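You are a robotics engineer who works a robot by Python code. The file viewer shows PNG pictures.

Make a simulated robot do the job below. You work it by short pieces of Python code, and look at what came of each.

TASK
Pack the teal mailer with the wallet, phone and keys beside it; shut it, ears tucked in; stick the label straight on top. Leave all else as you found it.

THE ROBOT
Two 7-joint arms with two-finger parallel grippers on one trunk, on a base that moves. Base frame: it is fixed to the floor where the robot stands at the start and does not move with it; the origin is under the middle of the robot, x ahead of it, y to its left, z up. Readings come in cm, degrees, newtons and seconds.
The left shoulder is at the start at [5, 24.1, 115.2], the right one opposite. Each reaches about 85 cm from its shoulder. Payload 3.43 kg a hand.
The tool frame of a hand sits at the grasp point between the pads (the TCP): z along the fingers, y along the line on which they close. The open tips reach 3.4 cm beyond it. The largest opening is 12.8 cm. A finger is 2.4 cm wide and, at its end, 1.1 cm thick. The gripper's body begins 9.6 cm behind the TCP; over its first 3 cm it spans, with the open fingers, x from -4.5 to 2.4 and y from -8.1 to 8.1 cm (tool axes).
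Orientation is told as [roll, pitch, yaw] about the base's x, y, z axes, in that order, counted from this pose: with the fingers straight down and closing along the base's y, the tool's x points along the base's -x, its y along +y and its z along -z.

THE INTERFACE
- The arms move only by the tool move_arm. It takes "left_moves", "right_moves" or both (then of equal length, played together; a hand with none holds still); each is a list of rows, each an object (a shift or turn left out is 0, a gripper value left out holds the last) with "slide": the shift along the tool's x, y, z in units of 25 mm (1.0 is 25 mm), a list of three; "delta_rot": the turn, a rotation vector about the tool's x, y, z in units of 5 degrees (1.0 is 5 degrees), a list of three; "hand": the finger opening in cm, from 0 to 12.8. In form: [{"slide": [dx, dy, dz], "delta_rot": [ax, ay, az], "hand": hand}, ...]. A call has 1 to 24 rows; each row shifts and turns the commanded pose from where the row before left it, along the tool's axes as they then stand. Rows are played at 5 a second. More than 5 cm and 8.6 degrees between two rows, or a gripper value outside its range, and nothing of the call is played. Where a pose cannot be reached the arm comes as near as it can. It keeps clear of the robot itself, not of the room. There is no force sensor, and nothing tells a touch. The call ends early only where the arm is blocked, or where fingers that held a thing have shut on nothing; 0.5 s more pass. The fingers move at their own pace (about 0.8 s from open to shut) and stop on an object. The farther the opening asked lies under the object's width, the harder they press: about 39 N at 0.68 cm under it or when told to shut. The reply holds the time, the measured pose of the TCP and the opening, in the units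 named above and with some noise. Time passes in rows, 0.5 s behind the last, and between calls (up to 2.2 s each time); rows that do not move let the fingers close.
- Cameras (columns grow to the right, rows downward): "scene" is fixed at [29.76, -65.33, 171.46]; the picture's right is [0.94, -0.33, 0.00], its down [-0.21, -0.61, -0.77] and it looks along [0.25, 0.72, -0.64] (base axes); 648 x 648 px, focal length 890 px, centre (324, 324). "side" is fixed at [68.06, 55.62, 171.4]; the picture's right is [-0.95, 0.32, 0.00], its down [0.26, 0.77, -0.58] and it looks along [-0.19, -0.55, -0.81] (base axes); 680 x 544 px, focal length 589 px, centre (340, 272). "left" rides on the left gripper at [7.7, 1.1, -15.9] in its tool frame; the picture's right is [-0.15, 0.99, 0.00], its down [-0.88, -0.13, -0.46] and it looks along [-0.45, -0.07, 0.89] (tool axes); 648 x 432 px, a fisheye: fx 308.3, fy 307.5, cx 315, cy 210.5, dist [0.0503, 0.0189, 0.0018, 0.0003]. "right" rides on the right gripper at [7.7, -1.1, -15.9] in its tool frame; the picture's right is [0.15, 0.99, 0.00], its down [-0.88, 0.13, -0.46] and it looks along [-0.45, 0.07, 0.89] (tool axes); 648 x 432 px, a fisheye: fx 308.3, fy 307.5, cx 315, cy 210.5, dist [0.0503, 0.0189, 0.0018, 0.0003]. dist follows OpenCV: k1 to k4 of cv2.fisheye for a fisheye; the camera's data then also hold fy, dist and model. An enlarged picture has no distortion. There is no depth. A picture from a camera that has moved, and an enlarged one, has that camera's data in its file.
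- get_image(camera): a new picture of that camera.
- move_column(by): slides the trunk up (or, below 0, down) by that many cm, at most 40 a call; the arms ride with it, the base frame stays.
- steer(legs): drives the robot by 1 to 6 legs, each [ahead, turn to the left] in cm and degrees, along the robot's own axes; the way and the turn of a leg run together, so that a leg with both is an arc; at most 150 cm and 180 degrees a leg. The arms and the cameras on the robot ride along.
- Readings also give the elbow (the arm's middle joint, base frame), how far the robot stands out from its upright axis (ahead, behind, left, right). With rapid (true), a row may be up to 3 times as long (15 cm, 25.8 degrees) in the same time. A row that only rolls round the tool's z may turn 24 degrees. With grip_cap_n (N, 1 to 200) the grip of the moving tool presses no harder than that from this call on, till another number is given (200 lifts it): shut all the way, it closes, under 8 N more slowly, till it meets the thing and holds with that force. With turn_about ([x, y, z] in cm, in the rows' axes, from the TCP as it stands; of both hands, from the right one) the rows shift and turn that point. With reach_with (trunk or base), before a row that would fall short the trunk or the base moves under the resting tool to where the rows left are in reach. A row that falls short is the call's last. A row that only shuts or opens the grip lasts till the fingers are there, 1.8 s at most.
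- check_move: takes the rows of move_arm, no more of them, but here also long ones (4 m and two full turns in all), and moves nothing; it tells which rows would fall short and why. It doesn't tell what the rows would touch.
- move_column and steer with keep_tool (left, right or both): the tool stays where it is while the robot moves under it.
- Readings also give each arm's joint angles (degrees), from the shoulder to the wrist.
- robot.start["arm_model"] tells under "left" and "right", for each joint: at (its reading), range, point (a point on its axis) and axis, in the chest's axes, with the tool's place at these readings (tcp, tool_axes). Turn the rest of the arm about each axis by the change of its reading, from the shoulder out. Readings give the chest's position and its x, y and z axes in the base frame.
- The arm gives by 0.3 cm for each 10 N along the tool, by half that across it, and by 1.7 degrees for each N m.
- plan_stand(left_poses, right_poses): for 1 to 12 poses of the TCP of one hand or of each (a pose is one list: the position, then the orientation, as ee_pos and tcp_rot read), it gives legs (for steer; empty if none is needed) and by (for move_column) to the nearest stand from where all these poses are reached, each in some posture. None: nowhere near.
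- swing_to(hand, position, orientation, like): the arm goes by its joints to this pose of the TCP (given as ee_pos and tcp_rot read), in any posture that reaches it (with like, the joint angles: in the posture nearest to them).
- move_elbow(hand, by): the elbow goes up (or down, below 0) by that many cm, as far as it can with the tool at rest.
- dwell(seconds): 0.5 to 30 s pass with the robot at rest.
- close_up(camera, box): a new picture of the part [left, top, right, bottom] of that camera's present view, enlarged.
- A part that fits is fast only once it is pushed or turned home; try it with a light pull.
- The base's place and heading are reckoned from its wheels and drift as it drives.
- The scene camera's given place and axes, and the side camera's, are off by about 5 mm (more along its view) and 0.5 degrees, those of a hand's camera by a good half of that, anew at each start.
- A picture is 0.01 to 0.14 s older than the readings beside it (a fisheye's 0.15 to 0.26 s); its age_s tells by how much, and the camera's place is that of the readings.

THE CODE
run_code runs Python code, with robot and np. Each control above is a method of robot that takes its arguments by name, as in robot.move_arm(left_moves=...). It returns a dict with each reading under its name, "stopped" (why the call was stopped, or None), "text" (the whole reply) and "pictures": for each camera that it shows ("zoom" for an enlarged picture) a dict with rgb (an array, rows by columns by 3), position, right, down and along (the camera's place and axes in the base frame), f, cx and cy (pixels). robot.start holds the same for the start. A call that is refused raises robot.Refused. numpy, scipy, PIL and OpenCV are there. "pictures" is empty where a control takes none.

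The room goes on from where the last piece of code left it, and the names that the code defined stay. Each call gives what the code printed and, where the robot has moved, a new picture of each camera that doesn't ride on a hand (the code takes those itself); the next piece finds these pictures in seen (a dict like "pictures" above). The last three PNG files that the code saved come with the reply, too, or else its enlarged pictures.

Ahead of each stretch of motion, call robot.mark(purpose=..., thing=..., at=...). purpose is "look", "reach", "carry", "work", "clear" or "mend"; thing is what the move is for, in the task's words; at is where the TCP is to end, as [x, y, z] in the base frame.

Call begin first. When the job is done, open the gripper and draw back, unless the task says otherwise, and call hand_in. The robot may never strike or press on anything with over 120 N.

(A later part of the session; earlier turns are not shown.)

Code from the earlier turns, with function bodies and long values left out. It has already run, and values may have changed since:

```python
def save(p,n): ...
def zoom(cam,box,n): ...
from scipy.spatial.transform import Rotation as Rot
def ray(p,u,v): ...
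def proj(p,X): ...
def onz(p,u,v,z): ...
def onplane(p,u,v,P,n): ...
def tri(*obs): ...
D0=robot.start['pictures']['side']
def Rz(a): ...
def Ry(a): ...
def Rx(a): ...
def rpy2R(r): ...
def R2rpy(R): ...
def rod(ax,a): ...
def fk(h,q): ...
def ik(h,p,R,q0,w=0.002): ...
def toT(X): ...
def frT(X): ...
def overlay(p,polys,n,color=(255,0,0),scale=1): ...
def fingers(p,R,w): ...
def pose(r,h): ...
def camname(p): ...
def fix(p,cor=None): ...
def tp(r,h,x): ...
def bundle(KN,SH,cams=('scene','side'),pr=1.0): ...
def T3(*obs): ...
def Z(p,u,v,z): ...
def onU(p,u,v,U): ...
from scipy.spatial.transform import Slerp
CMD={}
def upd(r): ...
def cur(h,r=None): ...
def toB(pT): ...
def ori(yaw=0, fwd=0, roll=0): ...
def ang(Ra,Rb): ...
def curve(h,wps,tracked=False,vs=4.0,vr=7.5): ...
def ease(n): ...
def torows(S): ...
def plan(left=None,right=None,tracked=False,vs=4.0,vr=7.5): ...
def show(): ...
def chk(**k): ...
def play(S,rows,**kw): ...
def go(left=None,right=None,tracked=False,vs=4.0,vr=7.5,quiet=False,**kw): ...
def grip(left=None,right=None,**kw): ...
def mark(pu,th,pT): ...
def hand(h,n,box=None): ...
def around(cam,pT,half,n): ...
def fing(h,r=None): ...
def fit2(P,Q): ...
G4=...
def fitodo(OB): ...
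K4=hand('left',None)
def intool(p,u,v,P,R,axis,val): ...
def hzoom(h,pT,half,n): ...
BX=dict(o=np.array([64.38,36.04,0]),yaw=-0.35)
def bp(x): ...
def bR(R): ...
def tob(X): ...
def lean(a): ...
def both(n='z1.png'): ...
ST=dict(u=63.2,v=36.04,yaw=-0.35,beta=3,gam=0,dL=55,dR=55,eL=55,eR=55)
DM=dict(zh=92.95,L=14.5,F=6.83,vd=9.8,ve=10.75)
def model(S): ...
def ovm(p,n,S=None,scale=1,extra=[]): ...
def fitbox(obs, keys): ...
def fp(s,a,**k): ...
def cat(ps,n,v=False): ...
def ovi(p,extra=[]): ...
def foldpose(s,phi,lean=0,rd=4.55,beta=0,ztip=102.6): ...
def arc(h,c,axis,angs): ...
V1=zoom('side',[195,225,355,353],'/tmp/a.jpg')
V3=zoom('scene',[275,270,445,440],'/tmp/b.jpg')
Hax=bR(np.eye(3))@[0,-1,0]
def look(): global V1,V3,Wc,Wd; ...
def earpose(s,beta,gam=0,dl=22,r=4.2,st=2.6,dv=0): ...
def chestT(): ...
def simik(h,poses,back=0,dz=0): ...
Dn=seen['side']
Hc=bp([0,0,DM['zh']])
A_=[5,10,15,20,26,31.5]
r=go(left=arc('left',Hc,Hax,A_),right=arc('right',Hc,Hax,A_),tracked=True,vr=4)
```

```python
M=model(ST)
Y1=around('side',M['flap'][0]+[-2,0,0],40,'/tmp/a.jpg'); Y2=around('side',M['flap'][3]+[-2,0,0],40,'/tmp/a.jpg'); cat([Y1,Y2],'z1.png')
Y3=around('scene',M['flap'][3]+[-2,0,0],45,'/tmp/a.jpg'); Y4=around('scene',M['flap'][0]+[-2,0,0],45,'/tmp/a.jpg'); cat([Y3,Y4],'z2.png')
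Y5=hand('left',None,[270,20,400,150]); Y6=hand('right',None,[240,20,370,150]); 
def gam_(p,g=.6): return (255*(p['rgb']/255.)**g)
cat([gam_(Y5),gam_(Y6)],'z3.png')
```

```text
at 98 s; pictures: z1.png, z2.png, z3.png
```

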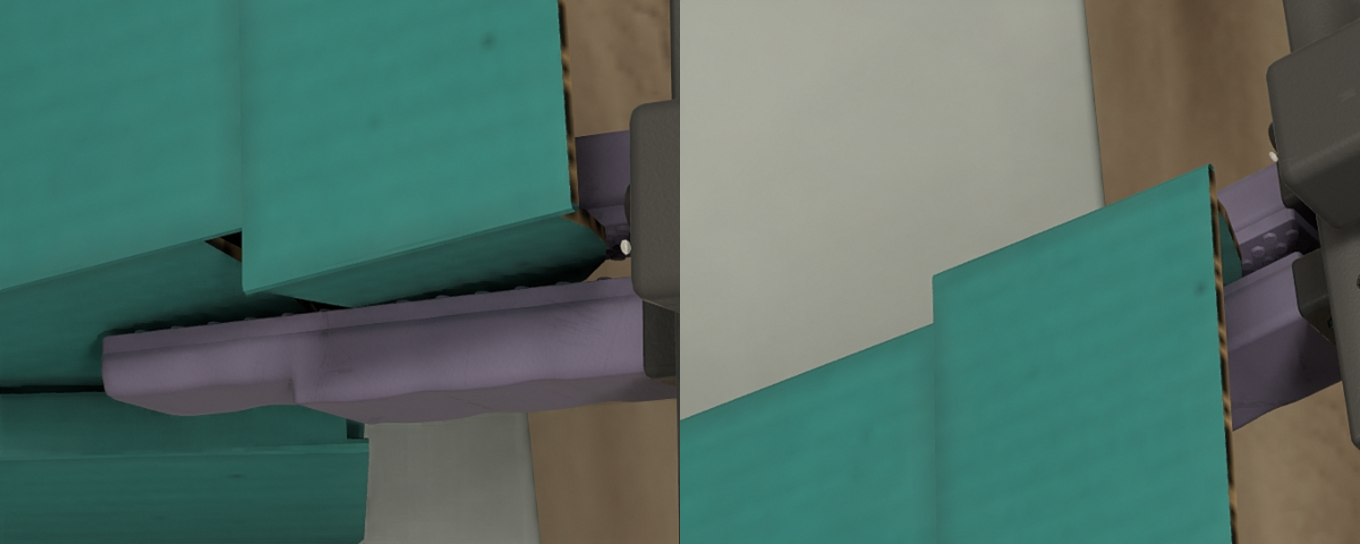

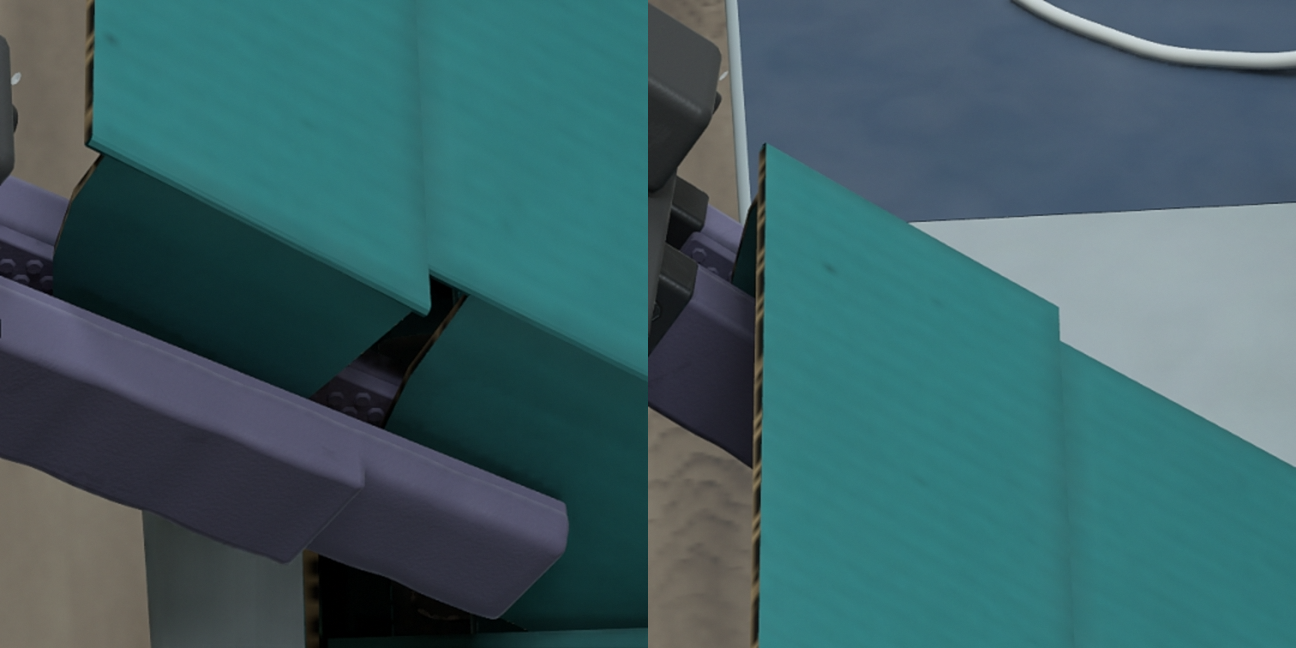

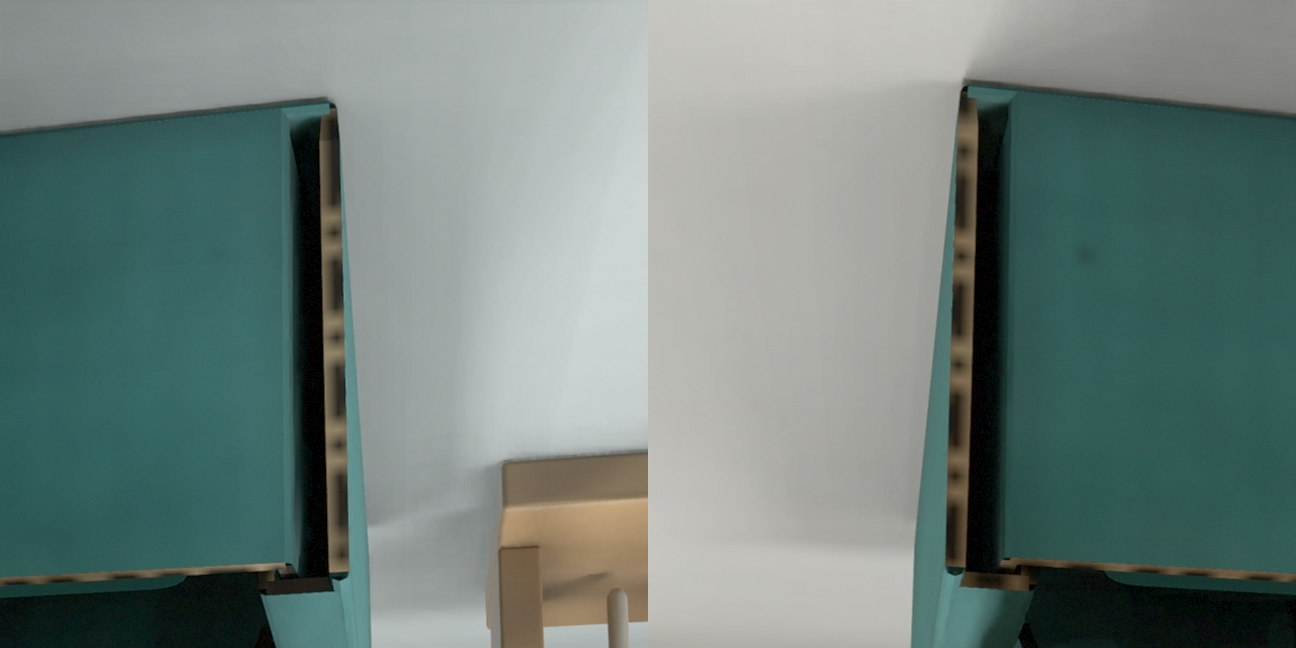

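```python
def lidf(X):
    x=tob(X)-[0,0,DM['zh']]; return Ry(-ST['beta']).T@x
for n,o in dict(flapL_free=[(Y1,571,208),(Y4,767-648,143)],flapL_root=[(Y1,244,290),(Y4,1059-648,308)],lidL=[(Y1,242,229),(Y4,1060-648,342)],flapR_free=[(Y2,1210-680,164),(Y3,92,141)],flapR_root=[(Y2,933-680,277),(Y3,430,310)],lidR=[(Y2,933-680,324),(Y3,430,268)]).items():
    X,e=T3(*o); print(n,tob(X),lidf(X),e)
def onB(p,u,v,U): return tob(toT(onplane(fix(p),u,v,frT(bp([U,0,0])),frT(bR(np.eye(3))[:,0]))))
print('L',[onB(Y5,u,v,U) for u,v,U in[(348,573,-14.35),(328,573,-14.35),(292,563,-14.13),(283,563,-14.26),(338,110,-14.35),(330,102,-14.35)]])
print('R',[onB(Y6,u-648,v,U) for u,v,U in[(946,569,-14.35),(966,569,-14.35),(1001,559,-14.13),(1010,559,-14.26),(960,95,-14.35),(968,86,-14.35)]])
chk(right=[earpose(-1,55,0,0,4.1,-1,-.4),earpose(-1,55,0,25)])
```

```text
flapL_free [-17.68  10.98 105.28] [-0.01 10.98 21.56] [0.0, 0.0]
flapL_root [-12.2   10.96 101.36] [-0.08 10.96 14.82] [0.0, 0.0]
lidL [-12.2    9.87 101.31] [-0.12  9.87 14.79] [0.01, 0.01]
flapR_free [-17.62 -10.75 105.26] [  0.02 -10.75  21.49] [0.01, 0.01]
flapR_root [-12.1  -10.7  101.36] [ -0.03 -10.7   14.74] [0.01, 0.01]
lidR [-12.08  -9.57 101.34] [-0.03 -9.57 14.71] [0.0, 0.0]
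L [array([-14.35,  11.45,  93.07]), array([-14.35,  11.19,  93.06]), array([-14.13,  10.68,  92.8 ]), array([-14.26,  10.57,  92.84]), array([-14.35,  11.4 ,  86.24]), array([-14.35,  11.29,  86.11])]
R [array([-14.35, -11.17,  93.02]), array([-14.35, -10.91,  93.  ]), array([-14.13, -10.42,  92.74]), array([-14.26, -10.31,  92.79]), array([-14.35, -11.08,  86.13]), array([-14.35, -10.97,  85.98])]
6 rows: every row is in reach
at 98 s; pictures: scene, side
```

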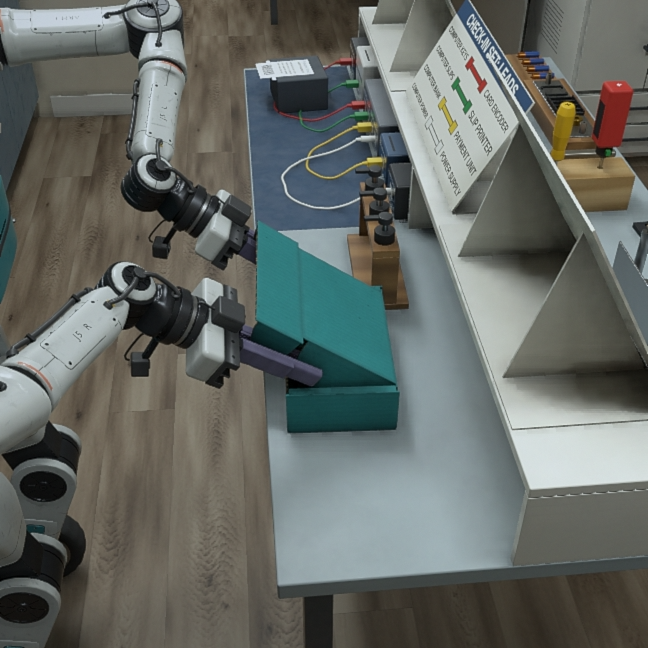

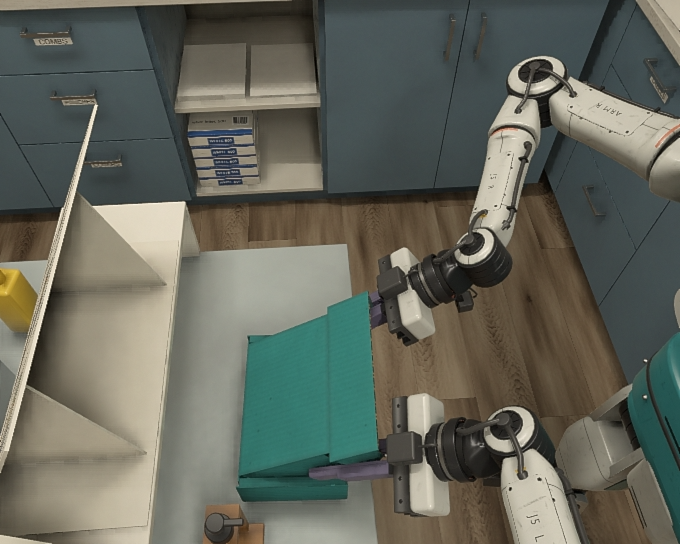

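```python
DM.update(zh=92.85,L=14.55,F=6.88,ve=10.72,vd=9.62)
ST.update(u=62.84,v=36.33,beta=55.2,gam=-.3); BX['o']=np.array([62.84,36.33,0])
def flapf(X):
    return Ry(-ST['gam']).T@(lidf(X)-[0,0,DM['L']])
for h in('left','right'):
    p,R=cur(h); print(h,flapf(p+R[:,2]*3.4))
b=ST['beta']; E=earpose(-1,b,0,25)
mark('reach',"mailer's right ear",E[0])
grip(right=2.5)
p,R=cur('right'); Rm=Slerp([0,1],Rot.from_matrix([R,earpose(-1,b,0,0)[1]]))(.5).as_matrix()
r=go(right=[(earpose(-1,b,0,0,4.1,-1.3,-.6)[0]+bR(np.eye(3))@[0,-.25,0],Rm),earpose(-1,b,0,8,4.2,1.6,-.2),E],vs=1.8,vr=6,tracked=True)
look(); cat([np.vstack([ovi(V1,fing('right')),np.zeros((104,680,3))]),ovi(V3,fing('right'))],'z3.png')
```

```text
left [-3.81  9.36 -4.86]
right [-3.96 -9.57 -4.7 ]
grip 0.56 2.52 None
left [50.63 46.84 97.41] [-12.5  -54.     3.93] w 0.56 q [91.1, 11.6, -110.3, 106.4, 27.3, -73.9, 111.8] elb [ 32.18  79.27 120.92] ('err', array([ 0.06, -0.04,  0.22]), np.float64(0.6))
right [ 43.9   26.75 102.12] [ -0.4  -30.3   -2.97] w 2.52 q [84.0, 60.0, -80.5, 128.2, 61.6, -85.5, 71.1] elb [ 19.23   0.49 119.78] ('err', array([-0.17,  0.08, -0.01]), np.float64(0.4))
t 101.3 base [10.53, 49.67, -13.8] chest [10.68, 49.7, 121.21] out [57.5, 28.0, 34.4, 56.1]
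at 101 s; pictures: scene, side, z2.png, z3.png
```

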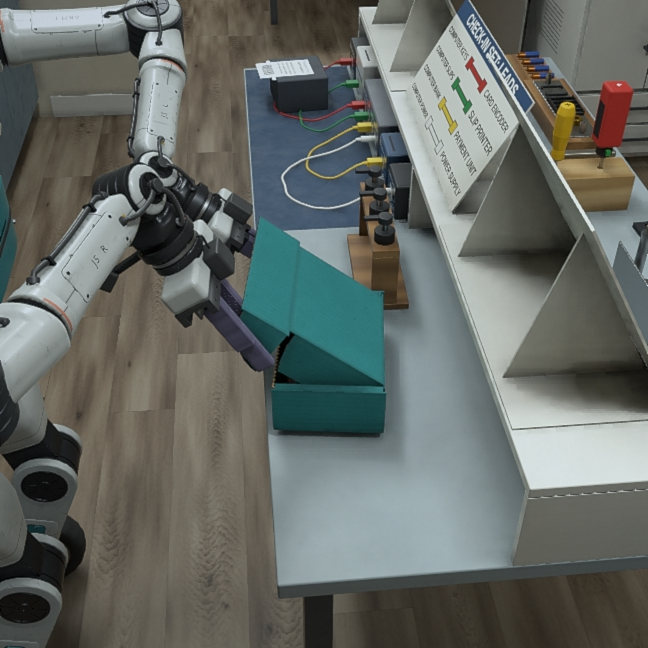

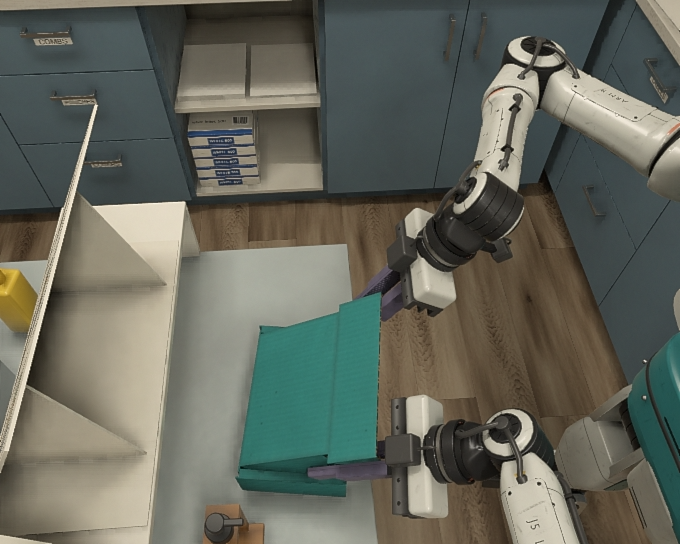

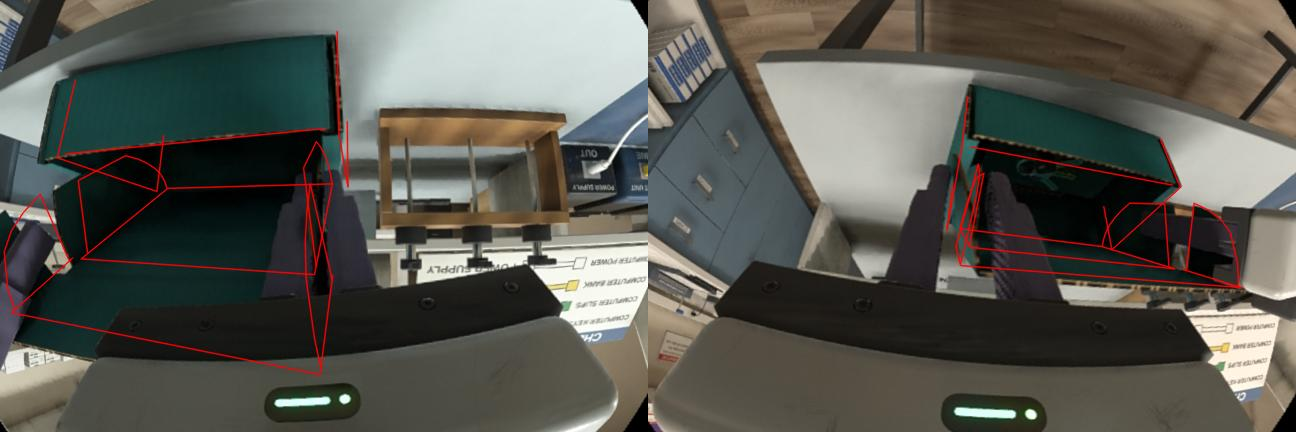

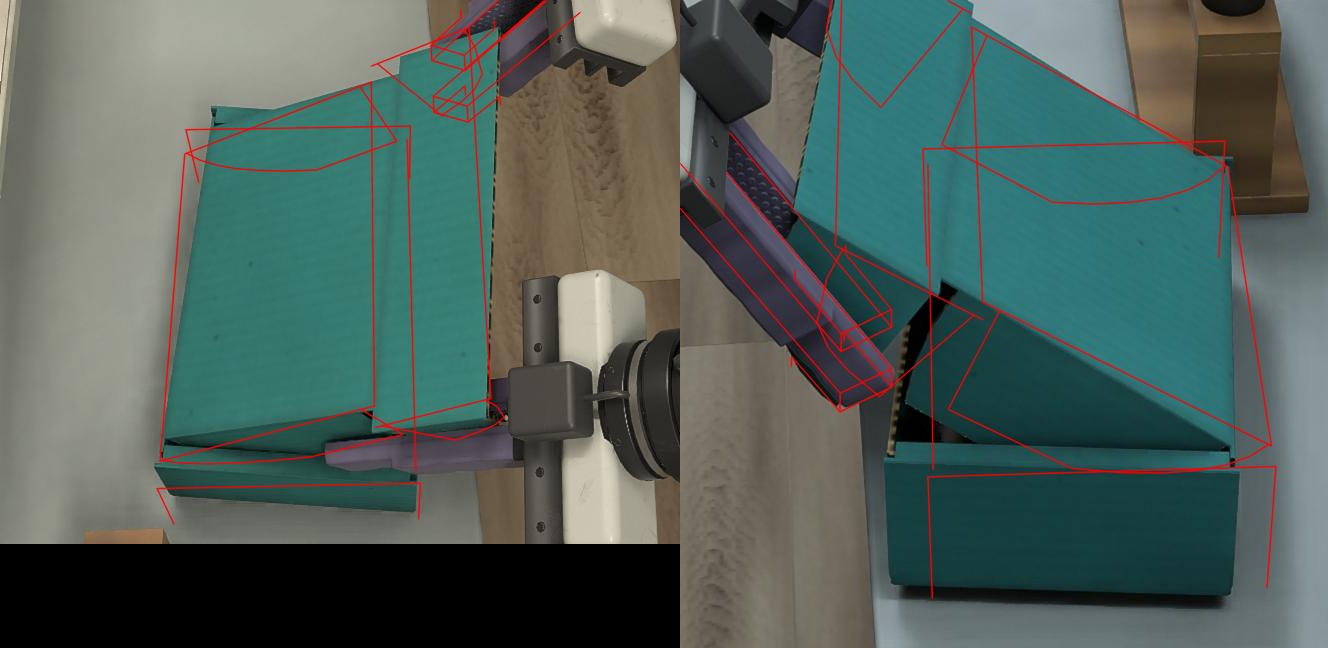

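```python
_model=model
def boxRT(S):
    B=Rz(S['yaw'])@Ry(S.get('pitch',0))@Rx(S.get('roll',0)); o=np.array([S['u'],S['v'],86+S.get('dz',0)])-B@[0,0,86]; return B,o
def model(S):
    S2=dict(S,u=0,v=0,yaw=0); B,o=boxRT(S); return {k:v@B.T+o for k,v in _model(S2).items()}
ST.update(pitch=0,roll=0,dz=0)
def bp(x): B,o=boxRT(ST); return B@np.array(x,float)+o
def bR(R): return boxRT(ST)[0]@R
def tob(X): B,o=boxRT(ST); return B.T@(np.array(X)-o)
ST0=dict(ST)
cat([V1,np.zeros((544,1,3))],'z1.png'); cat([V3],'z2.png'); Y6=hand('right',None,[230,70,430,290]); cat([gam_(Y6)],'z3.png')
```

```text
at 101 s; pictures: z1.png, z2.png, z3.png
```

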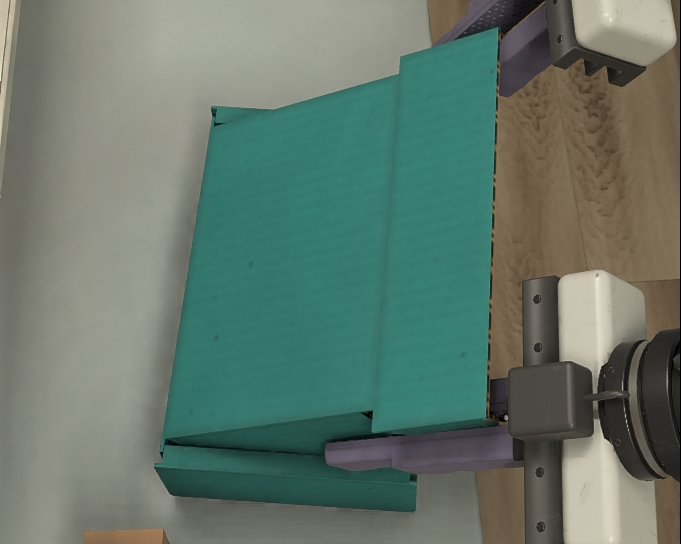

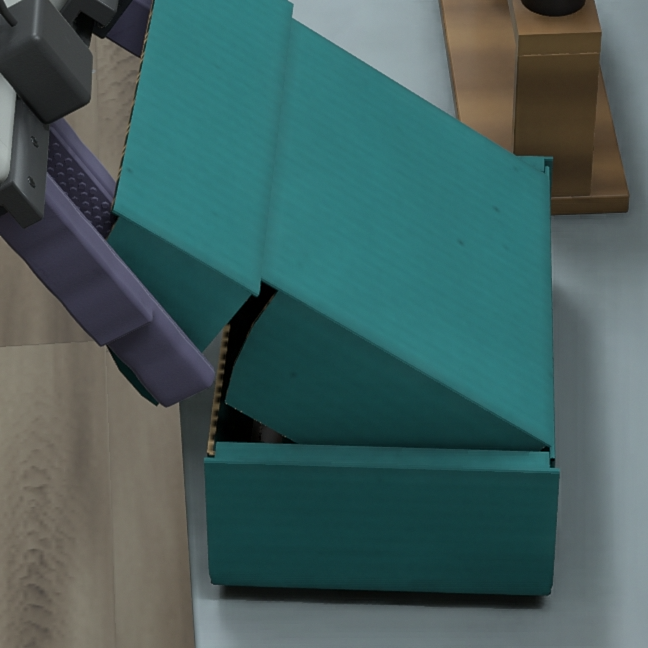

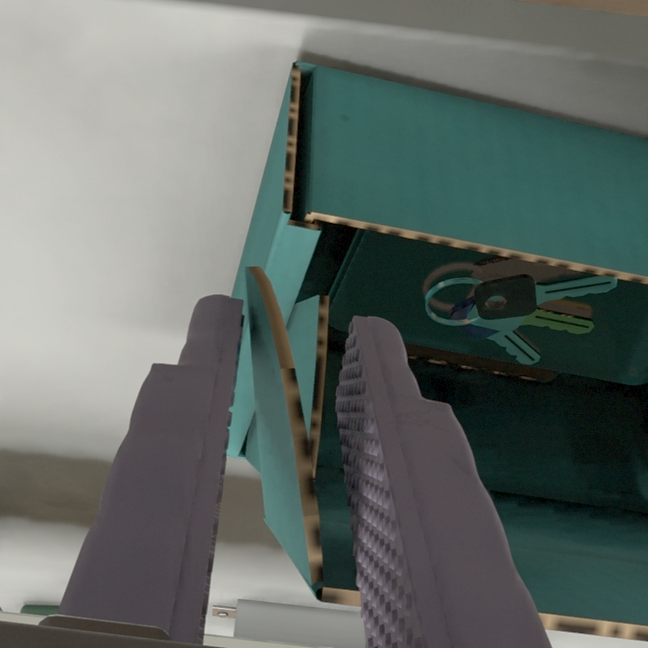

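```python
_m0=_model
def _model(S):
    M=_m0(S); o=np.array([S['u'],S['v'],0]); B=Rz(S['yaw']); H=np.array([0,0,DM['zh']]); RL=Ry(-S['beta']); RF=RL@Ry(-S['gam']); C=H+RL@[0,0,DM['L']]
    M['fo']=np.array([C+RF@[.09,y,z] for y,z in[(10.85,.13),(10.85,DM['F']),(-10.85,DM['F']),(-10.85,.13)]])@B.T+o
    del M['flap']; return M
K6_=['u','v','yaw','roll','pitch','dz','beta','gam']
fitbox([(V1,211,107,'wallR',2),(V1,155,464,'wallL',2),(V1,417,482,'wallL',1),(V1,401,58,'fo',3),(V1,497,27,'fo',2),(V1,372,432,'fo',0),(V1,487,419,'fo',1),
(V3,205,461,'wallR',1),(V3,559,472,'wallR',2),(V3,553,157,'wallL',2),(V3,259,292,'fo',3),(V3,113,210,'fo',2),(V3,293,4,'fo',0),(Y6,283,212,'wallR',1),(Y6,254,267,'earR',1),(V3,157,405,'earR',1)],K6_+['eR'])
M=model(ST); print(M['wallR'],M['wallL'])
for h in('left','right'):
    p,R=cur(h); print(h,flapf(p+R[:,2]*3.4))
E=earpose(-1,ST['beta'],ST['gam'],25); print(E[0],R2rpy(E[1]),cur('right')[0])
```

```text
{'u': 62.09, 'v': 34.86, 'yaw': -8.22, 'beta': 53.78, 'gam': -0.34, 'dL': 95, 'dR': 95, 'eL': 97, 'eR': 76.47, 'pitch': -1.37, 'roll': -2.53, 'dz': 0.55} [0.16, 0.09, 0.16, 0.07, 0.1, 0.04, 0.1, 0.13, 0.16, 0.11, 0.16, 0.06, 0.11, 0.21, 0.15, 0.08]
[[46.28 25.84 86.7 ]
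 [46.16 26.18 93.86]
 [60.35 24.13 94.21]
 [60.48 23.79 87.04]] [[49.5  47.98 85.71]
 [49.38 48.32 92.87]
 [63.58 46.27 93.22]
 [63.7  45.93 86.06]]
left [-3.71  9.65 -4.84]
right [ -4.2  -11.06   0.73]
[ 42.5   27.61 103.19] [ -2.91 -29.78  -6.83] [ 43.9   26.75 102.12]
at 101 s; pictures: none, as the robot has not moved
```

```python
E=earpose(-1,ST['beta'],ST['gam'],25,4.2,2.7)
r=go(right=[E+(3.0,)],vs=1.0,vr=3,tracked=True)
look(); cat([np.vstack([ovi(V1,fing('right')),np.zeros((104,680,3))]),ovi(V3,fing('right'))],'z3.png')
```

```text
left [50.48 46.69 97.22] [-12.2  -54.4    3.13] w 0.58 q [91.0, 11.5, -110.6, 106.6, 26.7, -73.8, 111.8] elb [ 32.18  79.27 120.92] ('err', array([-0.09, -0.2 ,  0.03]), np.float64(0.2))
right [ 42.38  27.51 103.2 ] [ -2.9  -29.9   -6.77] w 3.04 q [86.1, 55.5, -80.1, 130.1, 62.6, -94.4, 79.7] elb [ 21.16   1.82 120.13] ('err', array([-0.04, -0.12, -0.05]), np.float64(0.1))
t 102.5 base [10.53, 49.66, -13.8] chest [10.68, 49.68, 121.22] out [57.4, 28.0, 34.3, 54.8]
at 102 s; pictures: scene, side, z2.png, z3.png
```

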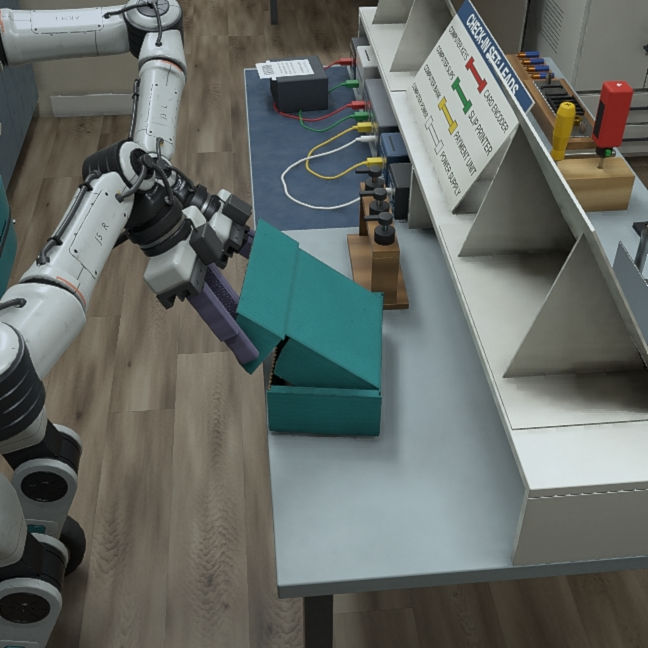

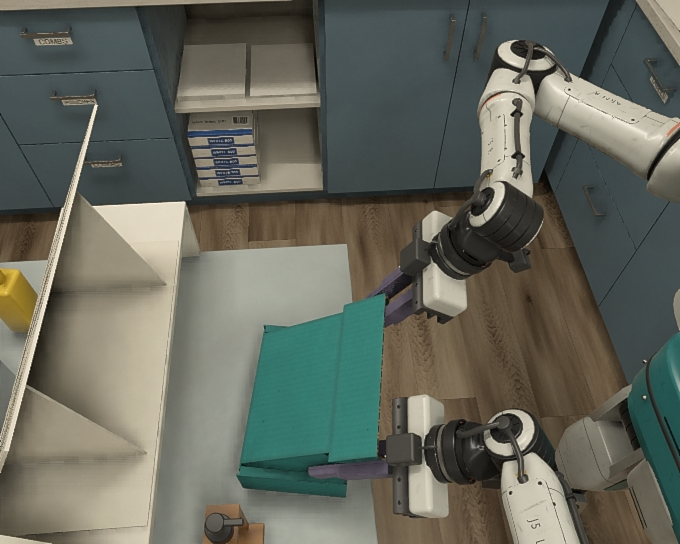

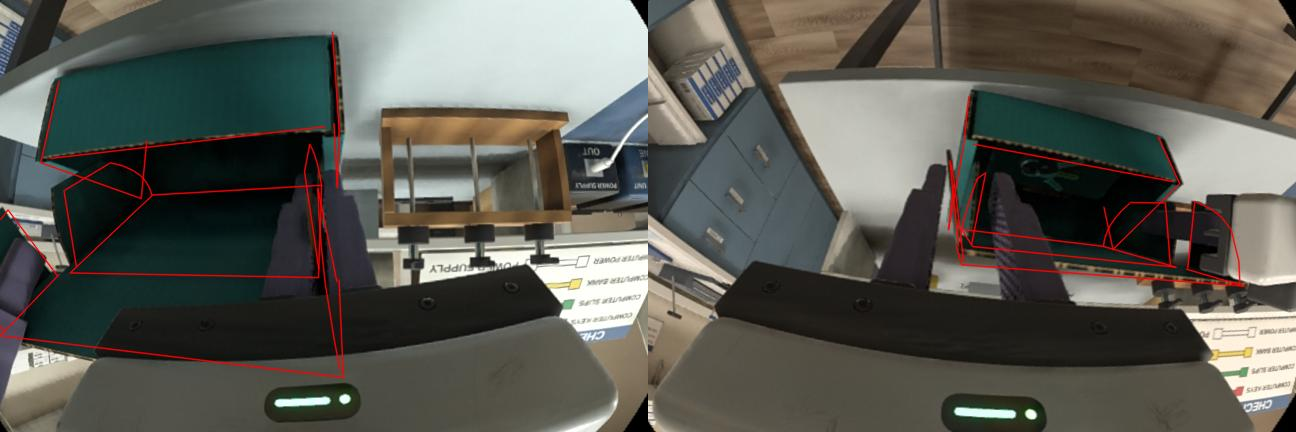

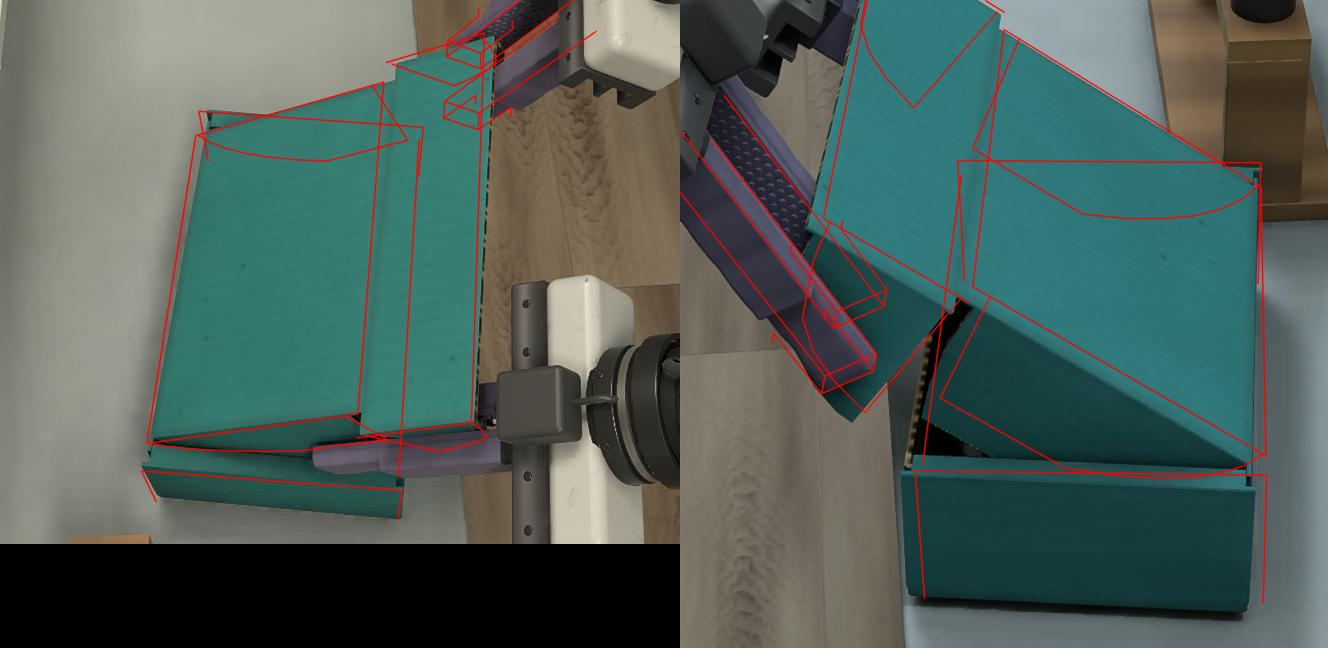

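```python
grip(right=0,grip_cap_n=39); show()
look(); cat([V1],'z1.png'); cat([V3],'z2.png'); Y6=hand('right',None,[230,70,430,290]); cat([gam_(Y6)],'z3.png')
```

```text
grip 0.58 0.21 None
left [50.67 47.03 97.2 ] [-12.3  -54.7    3.43] w 0.58 q [91.0, 11.7, -110.7, 106.7, 26.5, -74.0, 112.0] elb [ 32.15  79.15 121.06] ('err', array([0.1 , 0.15, 0.01]), np.float64(0.2))
right [ 42.36  27.47 103.21] [ -3.   -29.9   -6.97] w 0.21 q [86.1, 55.5, -80.2, 130.1, 62.5, -94.6, 79.9] elb [ 21.16   1.82 120.13] ('err', array([-0.06, -0.15, -0.04]), np.float64(0.2))
t 103.2 base [10.53, 49.67, -13.8] chest [10.68, 49.7, 121.22] out [57.5, 28.0, 34.4, 54.7]
at 103 s; pictures: scene, side, z1.png, z2.png, z3.png
```

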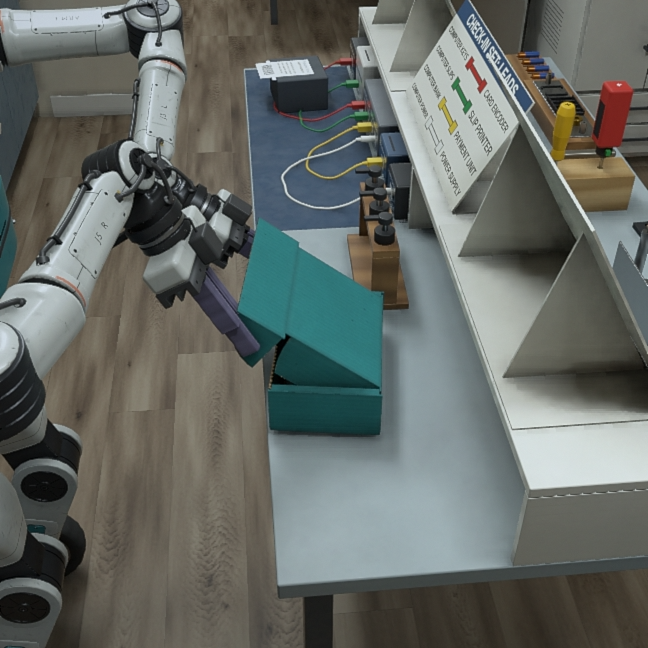

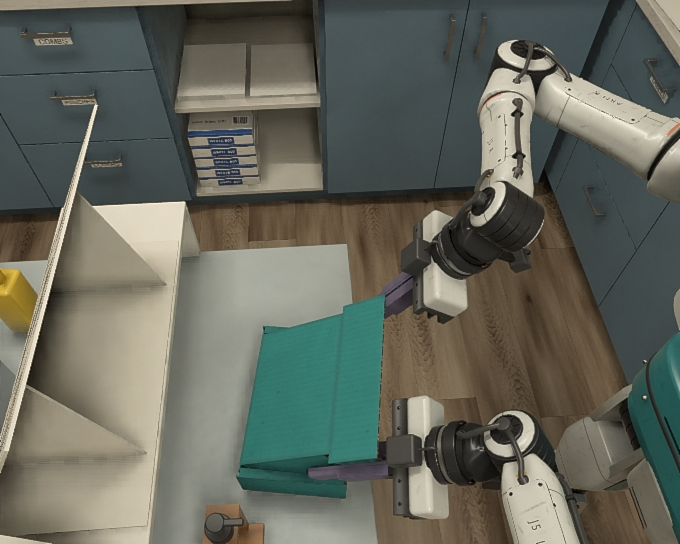

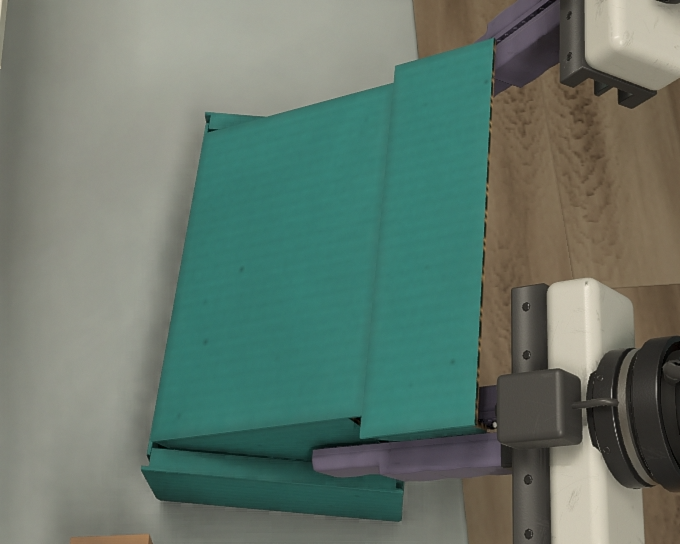

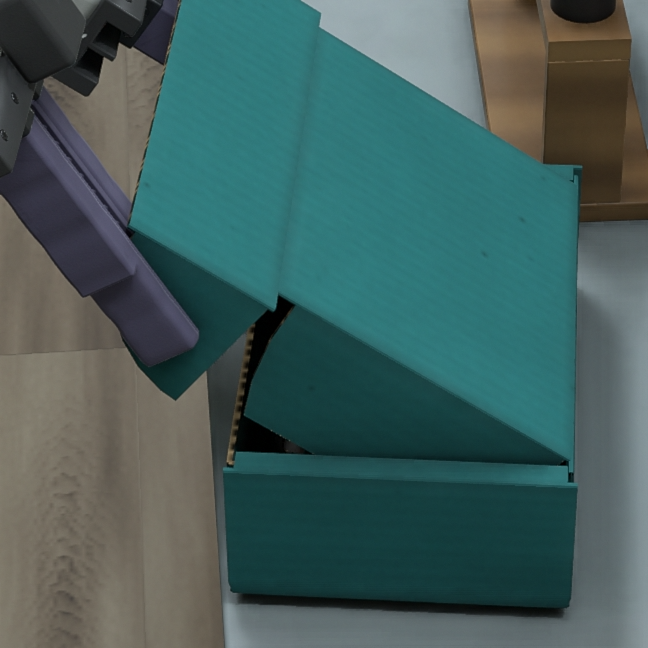

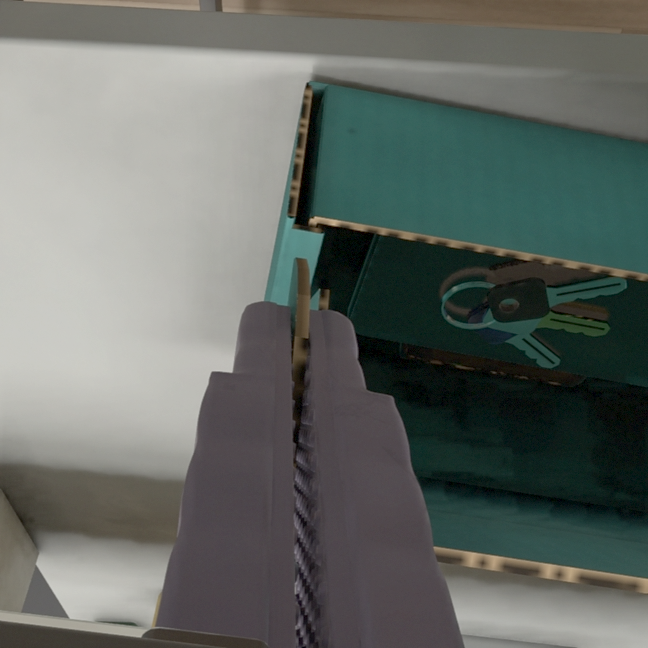

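```python
fitbox([(V1,205,113,'wallR',2),(V1,141,466,'wallL',2),(V1,403,491,'wallL',1),(V1,396,66,'fo',3),(V1,492,38,'fo',2),(V1,360,438,'fo',0),(V1,475,427,'fo',1),
(V3,224,470,'wallR',1),(V3,577,487,'wallR',2),(V3,582,166,'wallL',2),(V3,277,308,'fo',3),(V3,130,224,'fo',2),(V3,321,13,'fo',0),(Y6,288,217,'wallR',1),(Y6,301,258,'earR',1),(V3,175,400,'earR',1)],K6_+['eR'])
def hold(h):
    p,R=cur(h); t=flapf(p+R[:,2]*3.4); Rr=(bR(Ry(-ST['beta']-ST['gam']))).T@R; return t,R2rpy(Rr)
print(hold('right'),hold('left'))
t,e=hold('right'); HR=dict(dl=e[1],r=-t[0],st=t[2])
ST.update(ST0); ST['u']+=1.4; ST['eR']=90
E=earpose(-1,ST['beta'],ST['gam'],**HR); print(E[0])
mark('mend','mailer',E[0])
r=go(right=[E],left=[(CMD['left'][0]+[1.4,0,0],None)],vs=1.0,vr=2,tracked=True)
look()
```

```text
{'u': 61.79, 'v': 34.83, 'yaw': -9.4, 'beta': 54.68, 'gam': -0.67, 'dL': 95, 'dR': 95, 'eL': 97, 'eR': 88.57, 'pitch': -1.0, 'roll': -1.81, 'dz': 0.39} [0.15, 0.14, 0.1, 0.06, 0.09, 0.06, 0.12, 0.09, 0.18, 0.08, 0.11, 0.07, 0.12, 0.14, 0.09, 0.03]
(array([ -3.61, -10.98,   2.51]), array([ 0.37, 25.04,  1.36])) (array([-3.66,  9.83, -4.97]), array([-0.76, -0.49,  5.9 ]))
[ 45.89  26.65 102.59]
left [51.92 46.79 97.23] [-11.6  -54.7    3.73] w 0.7 q [90.7, 10.9, -110.3, 103.5, 27.0, -72.9, 110.7] elb [ 32.22  78.69 120.73] ('err', array([-0.05, -0.1 ,  0.04]), np.float64(1.0))
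right [ 45.68  26.61 102.7 ] [ -0.4  -29.6   -3.17] w 0.21 q [84.3, 58.0, -79.2, 123.6, 63.1, -86.1, 68.4] elb [ 19.87   0.99 119.53] ('err', array([-0.21, -0.03,  0.11]), np.float64(0.4))
t 104.8 base [10.53, 49.67, -13.8] chest [10.64, 49.7, 121.22] out [58.8, 28.0, 33.8, 55.6]
at 105 s; pictures: scene, side, z2.png, z3.png
```

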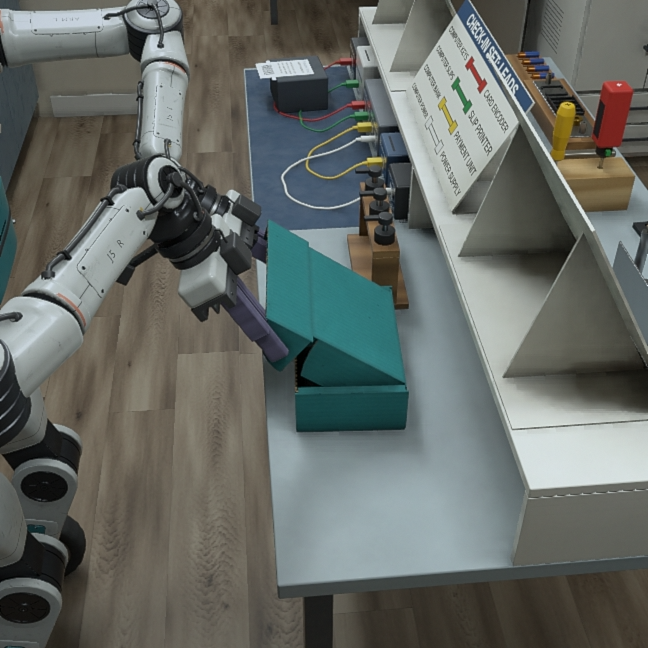

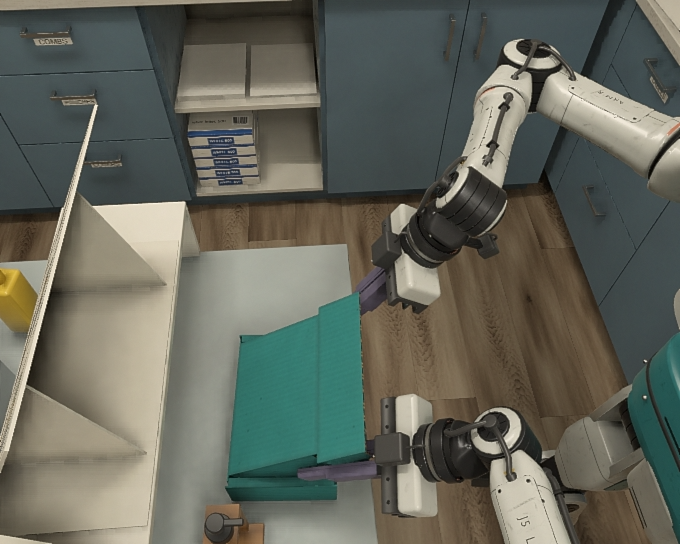

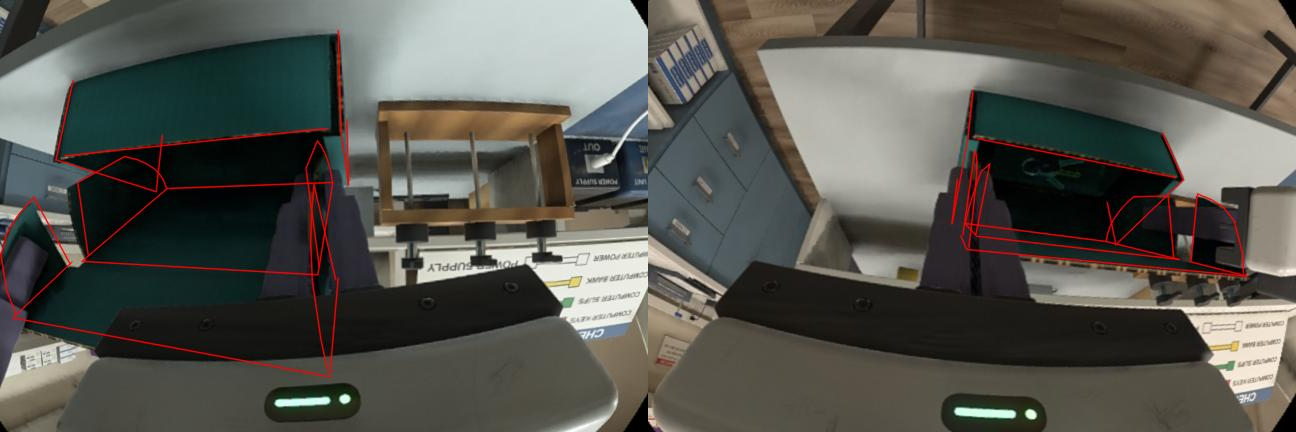

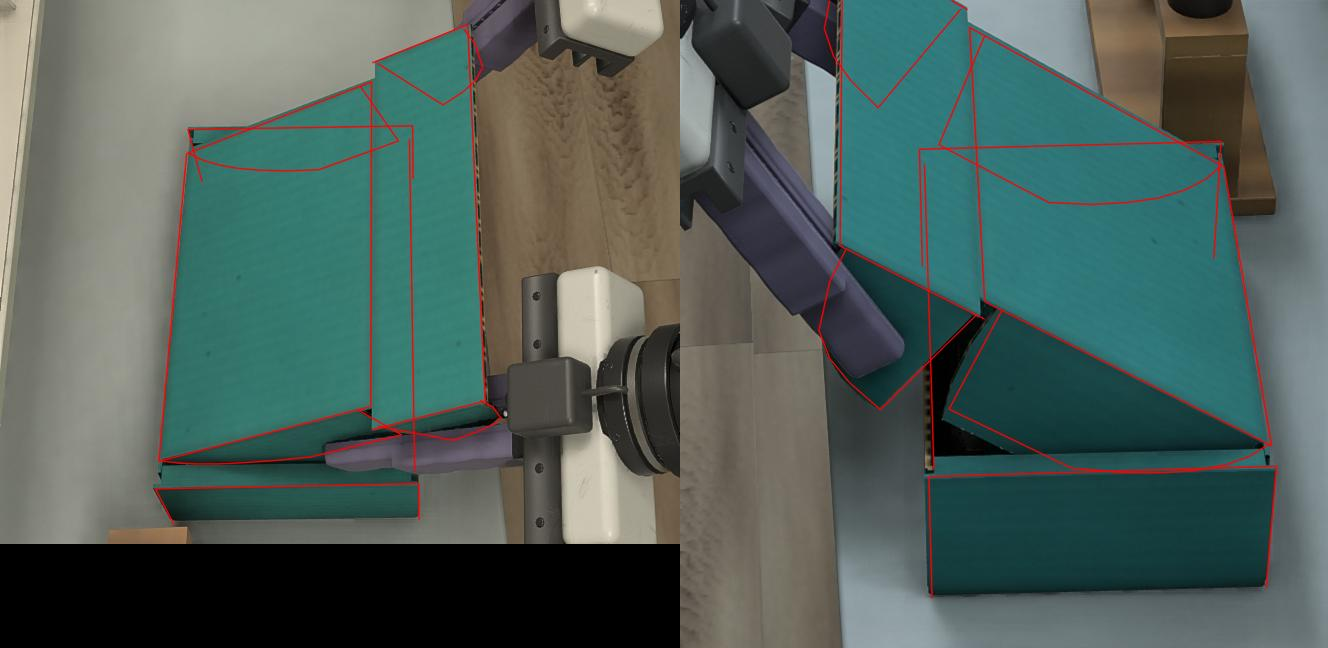

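```python
ST['u']-=.1; ST.update(dL=90,dR=90)
b=ST['beta']; HL=dict(dl=25,r=3.9,st=2.7); E=earpose(1,b,0,**HL)
mark('reach',"mailer's left ear",E[0])
grip(left=4.2)
p,R=cur('left'); Rm=Slerp([0,1],Rot.from_matrix([R,earpose(1,b,0,0)[1]]))(.5).as_matrix()
r=go(left=[(earpose(1,b,0,0,3.9,-2,-.1)[0]+bR(np.eye(3))@[0,.25,0],Rm),earpose(1,b,0,8,3.9,1.6,0),E],vs=1.8,vr=6,tracked=True)
look(); cat([np.vstack([ovi(V1,fing('left')),np.zeros((104,680,3))]),ovi(V3,fing('left'))],'z3.png')
```

```text
grip 4.2 0.18 None
left [ 46.62  47.85 102.43] [  0.   -30.2   -3.57] w 4.2 q [97.5, 10.8, -95.8, 100.4, 66.3, -82.5, 88.4] elb [ 31.92  78.44 125.36] ('err', array([-0.06, -0.22, -0.  ]), np.float64(0.3))
right [ 45.73  26.58 102.72] [ -0.4  -29.8   -3.17] w 0.18 q [83.7, 58.1, -79.6, 123.7, 62.2, -85.4, 68.6] elb [ 20.04   1.   120.13] ('err', array([-0.16, -0.06,  0.13]), np.float64(0.4))
t 107.6 base [10.53, 49.67, -13.8] chest [10.69, 49.58, 121.73] out [52.9, 28.0, 32.9, 55.6]
at 108 s; pictures: scene, side, z2.png, z3.png
```

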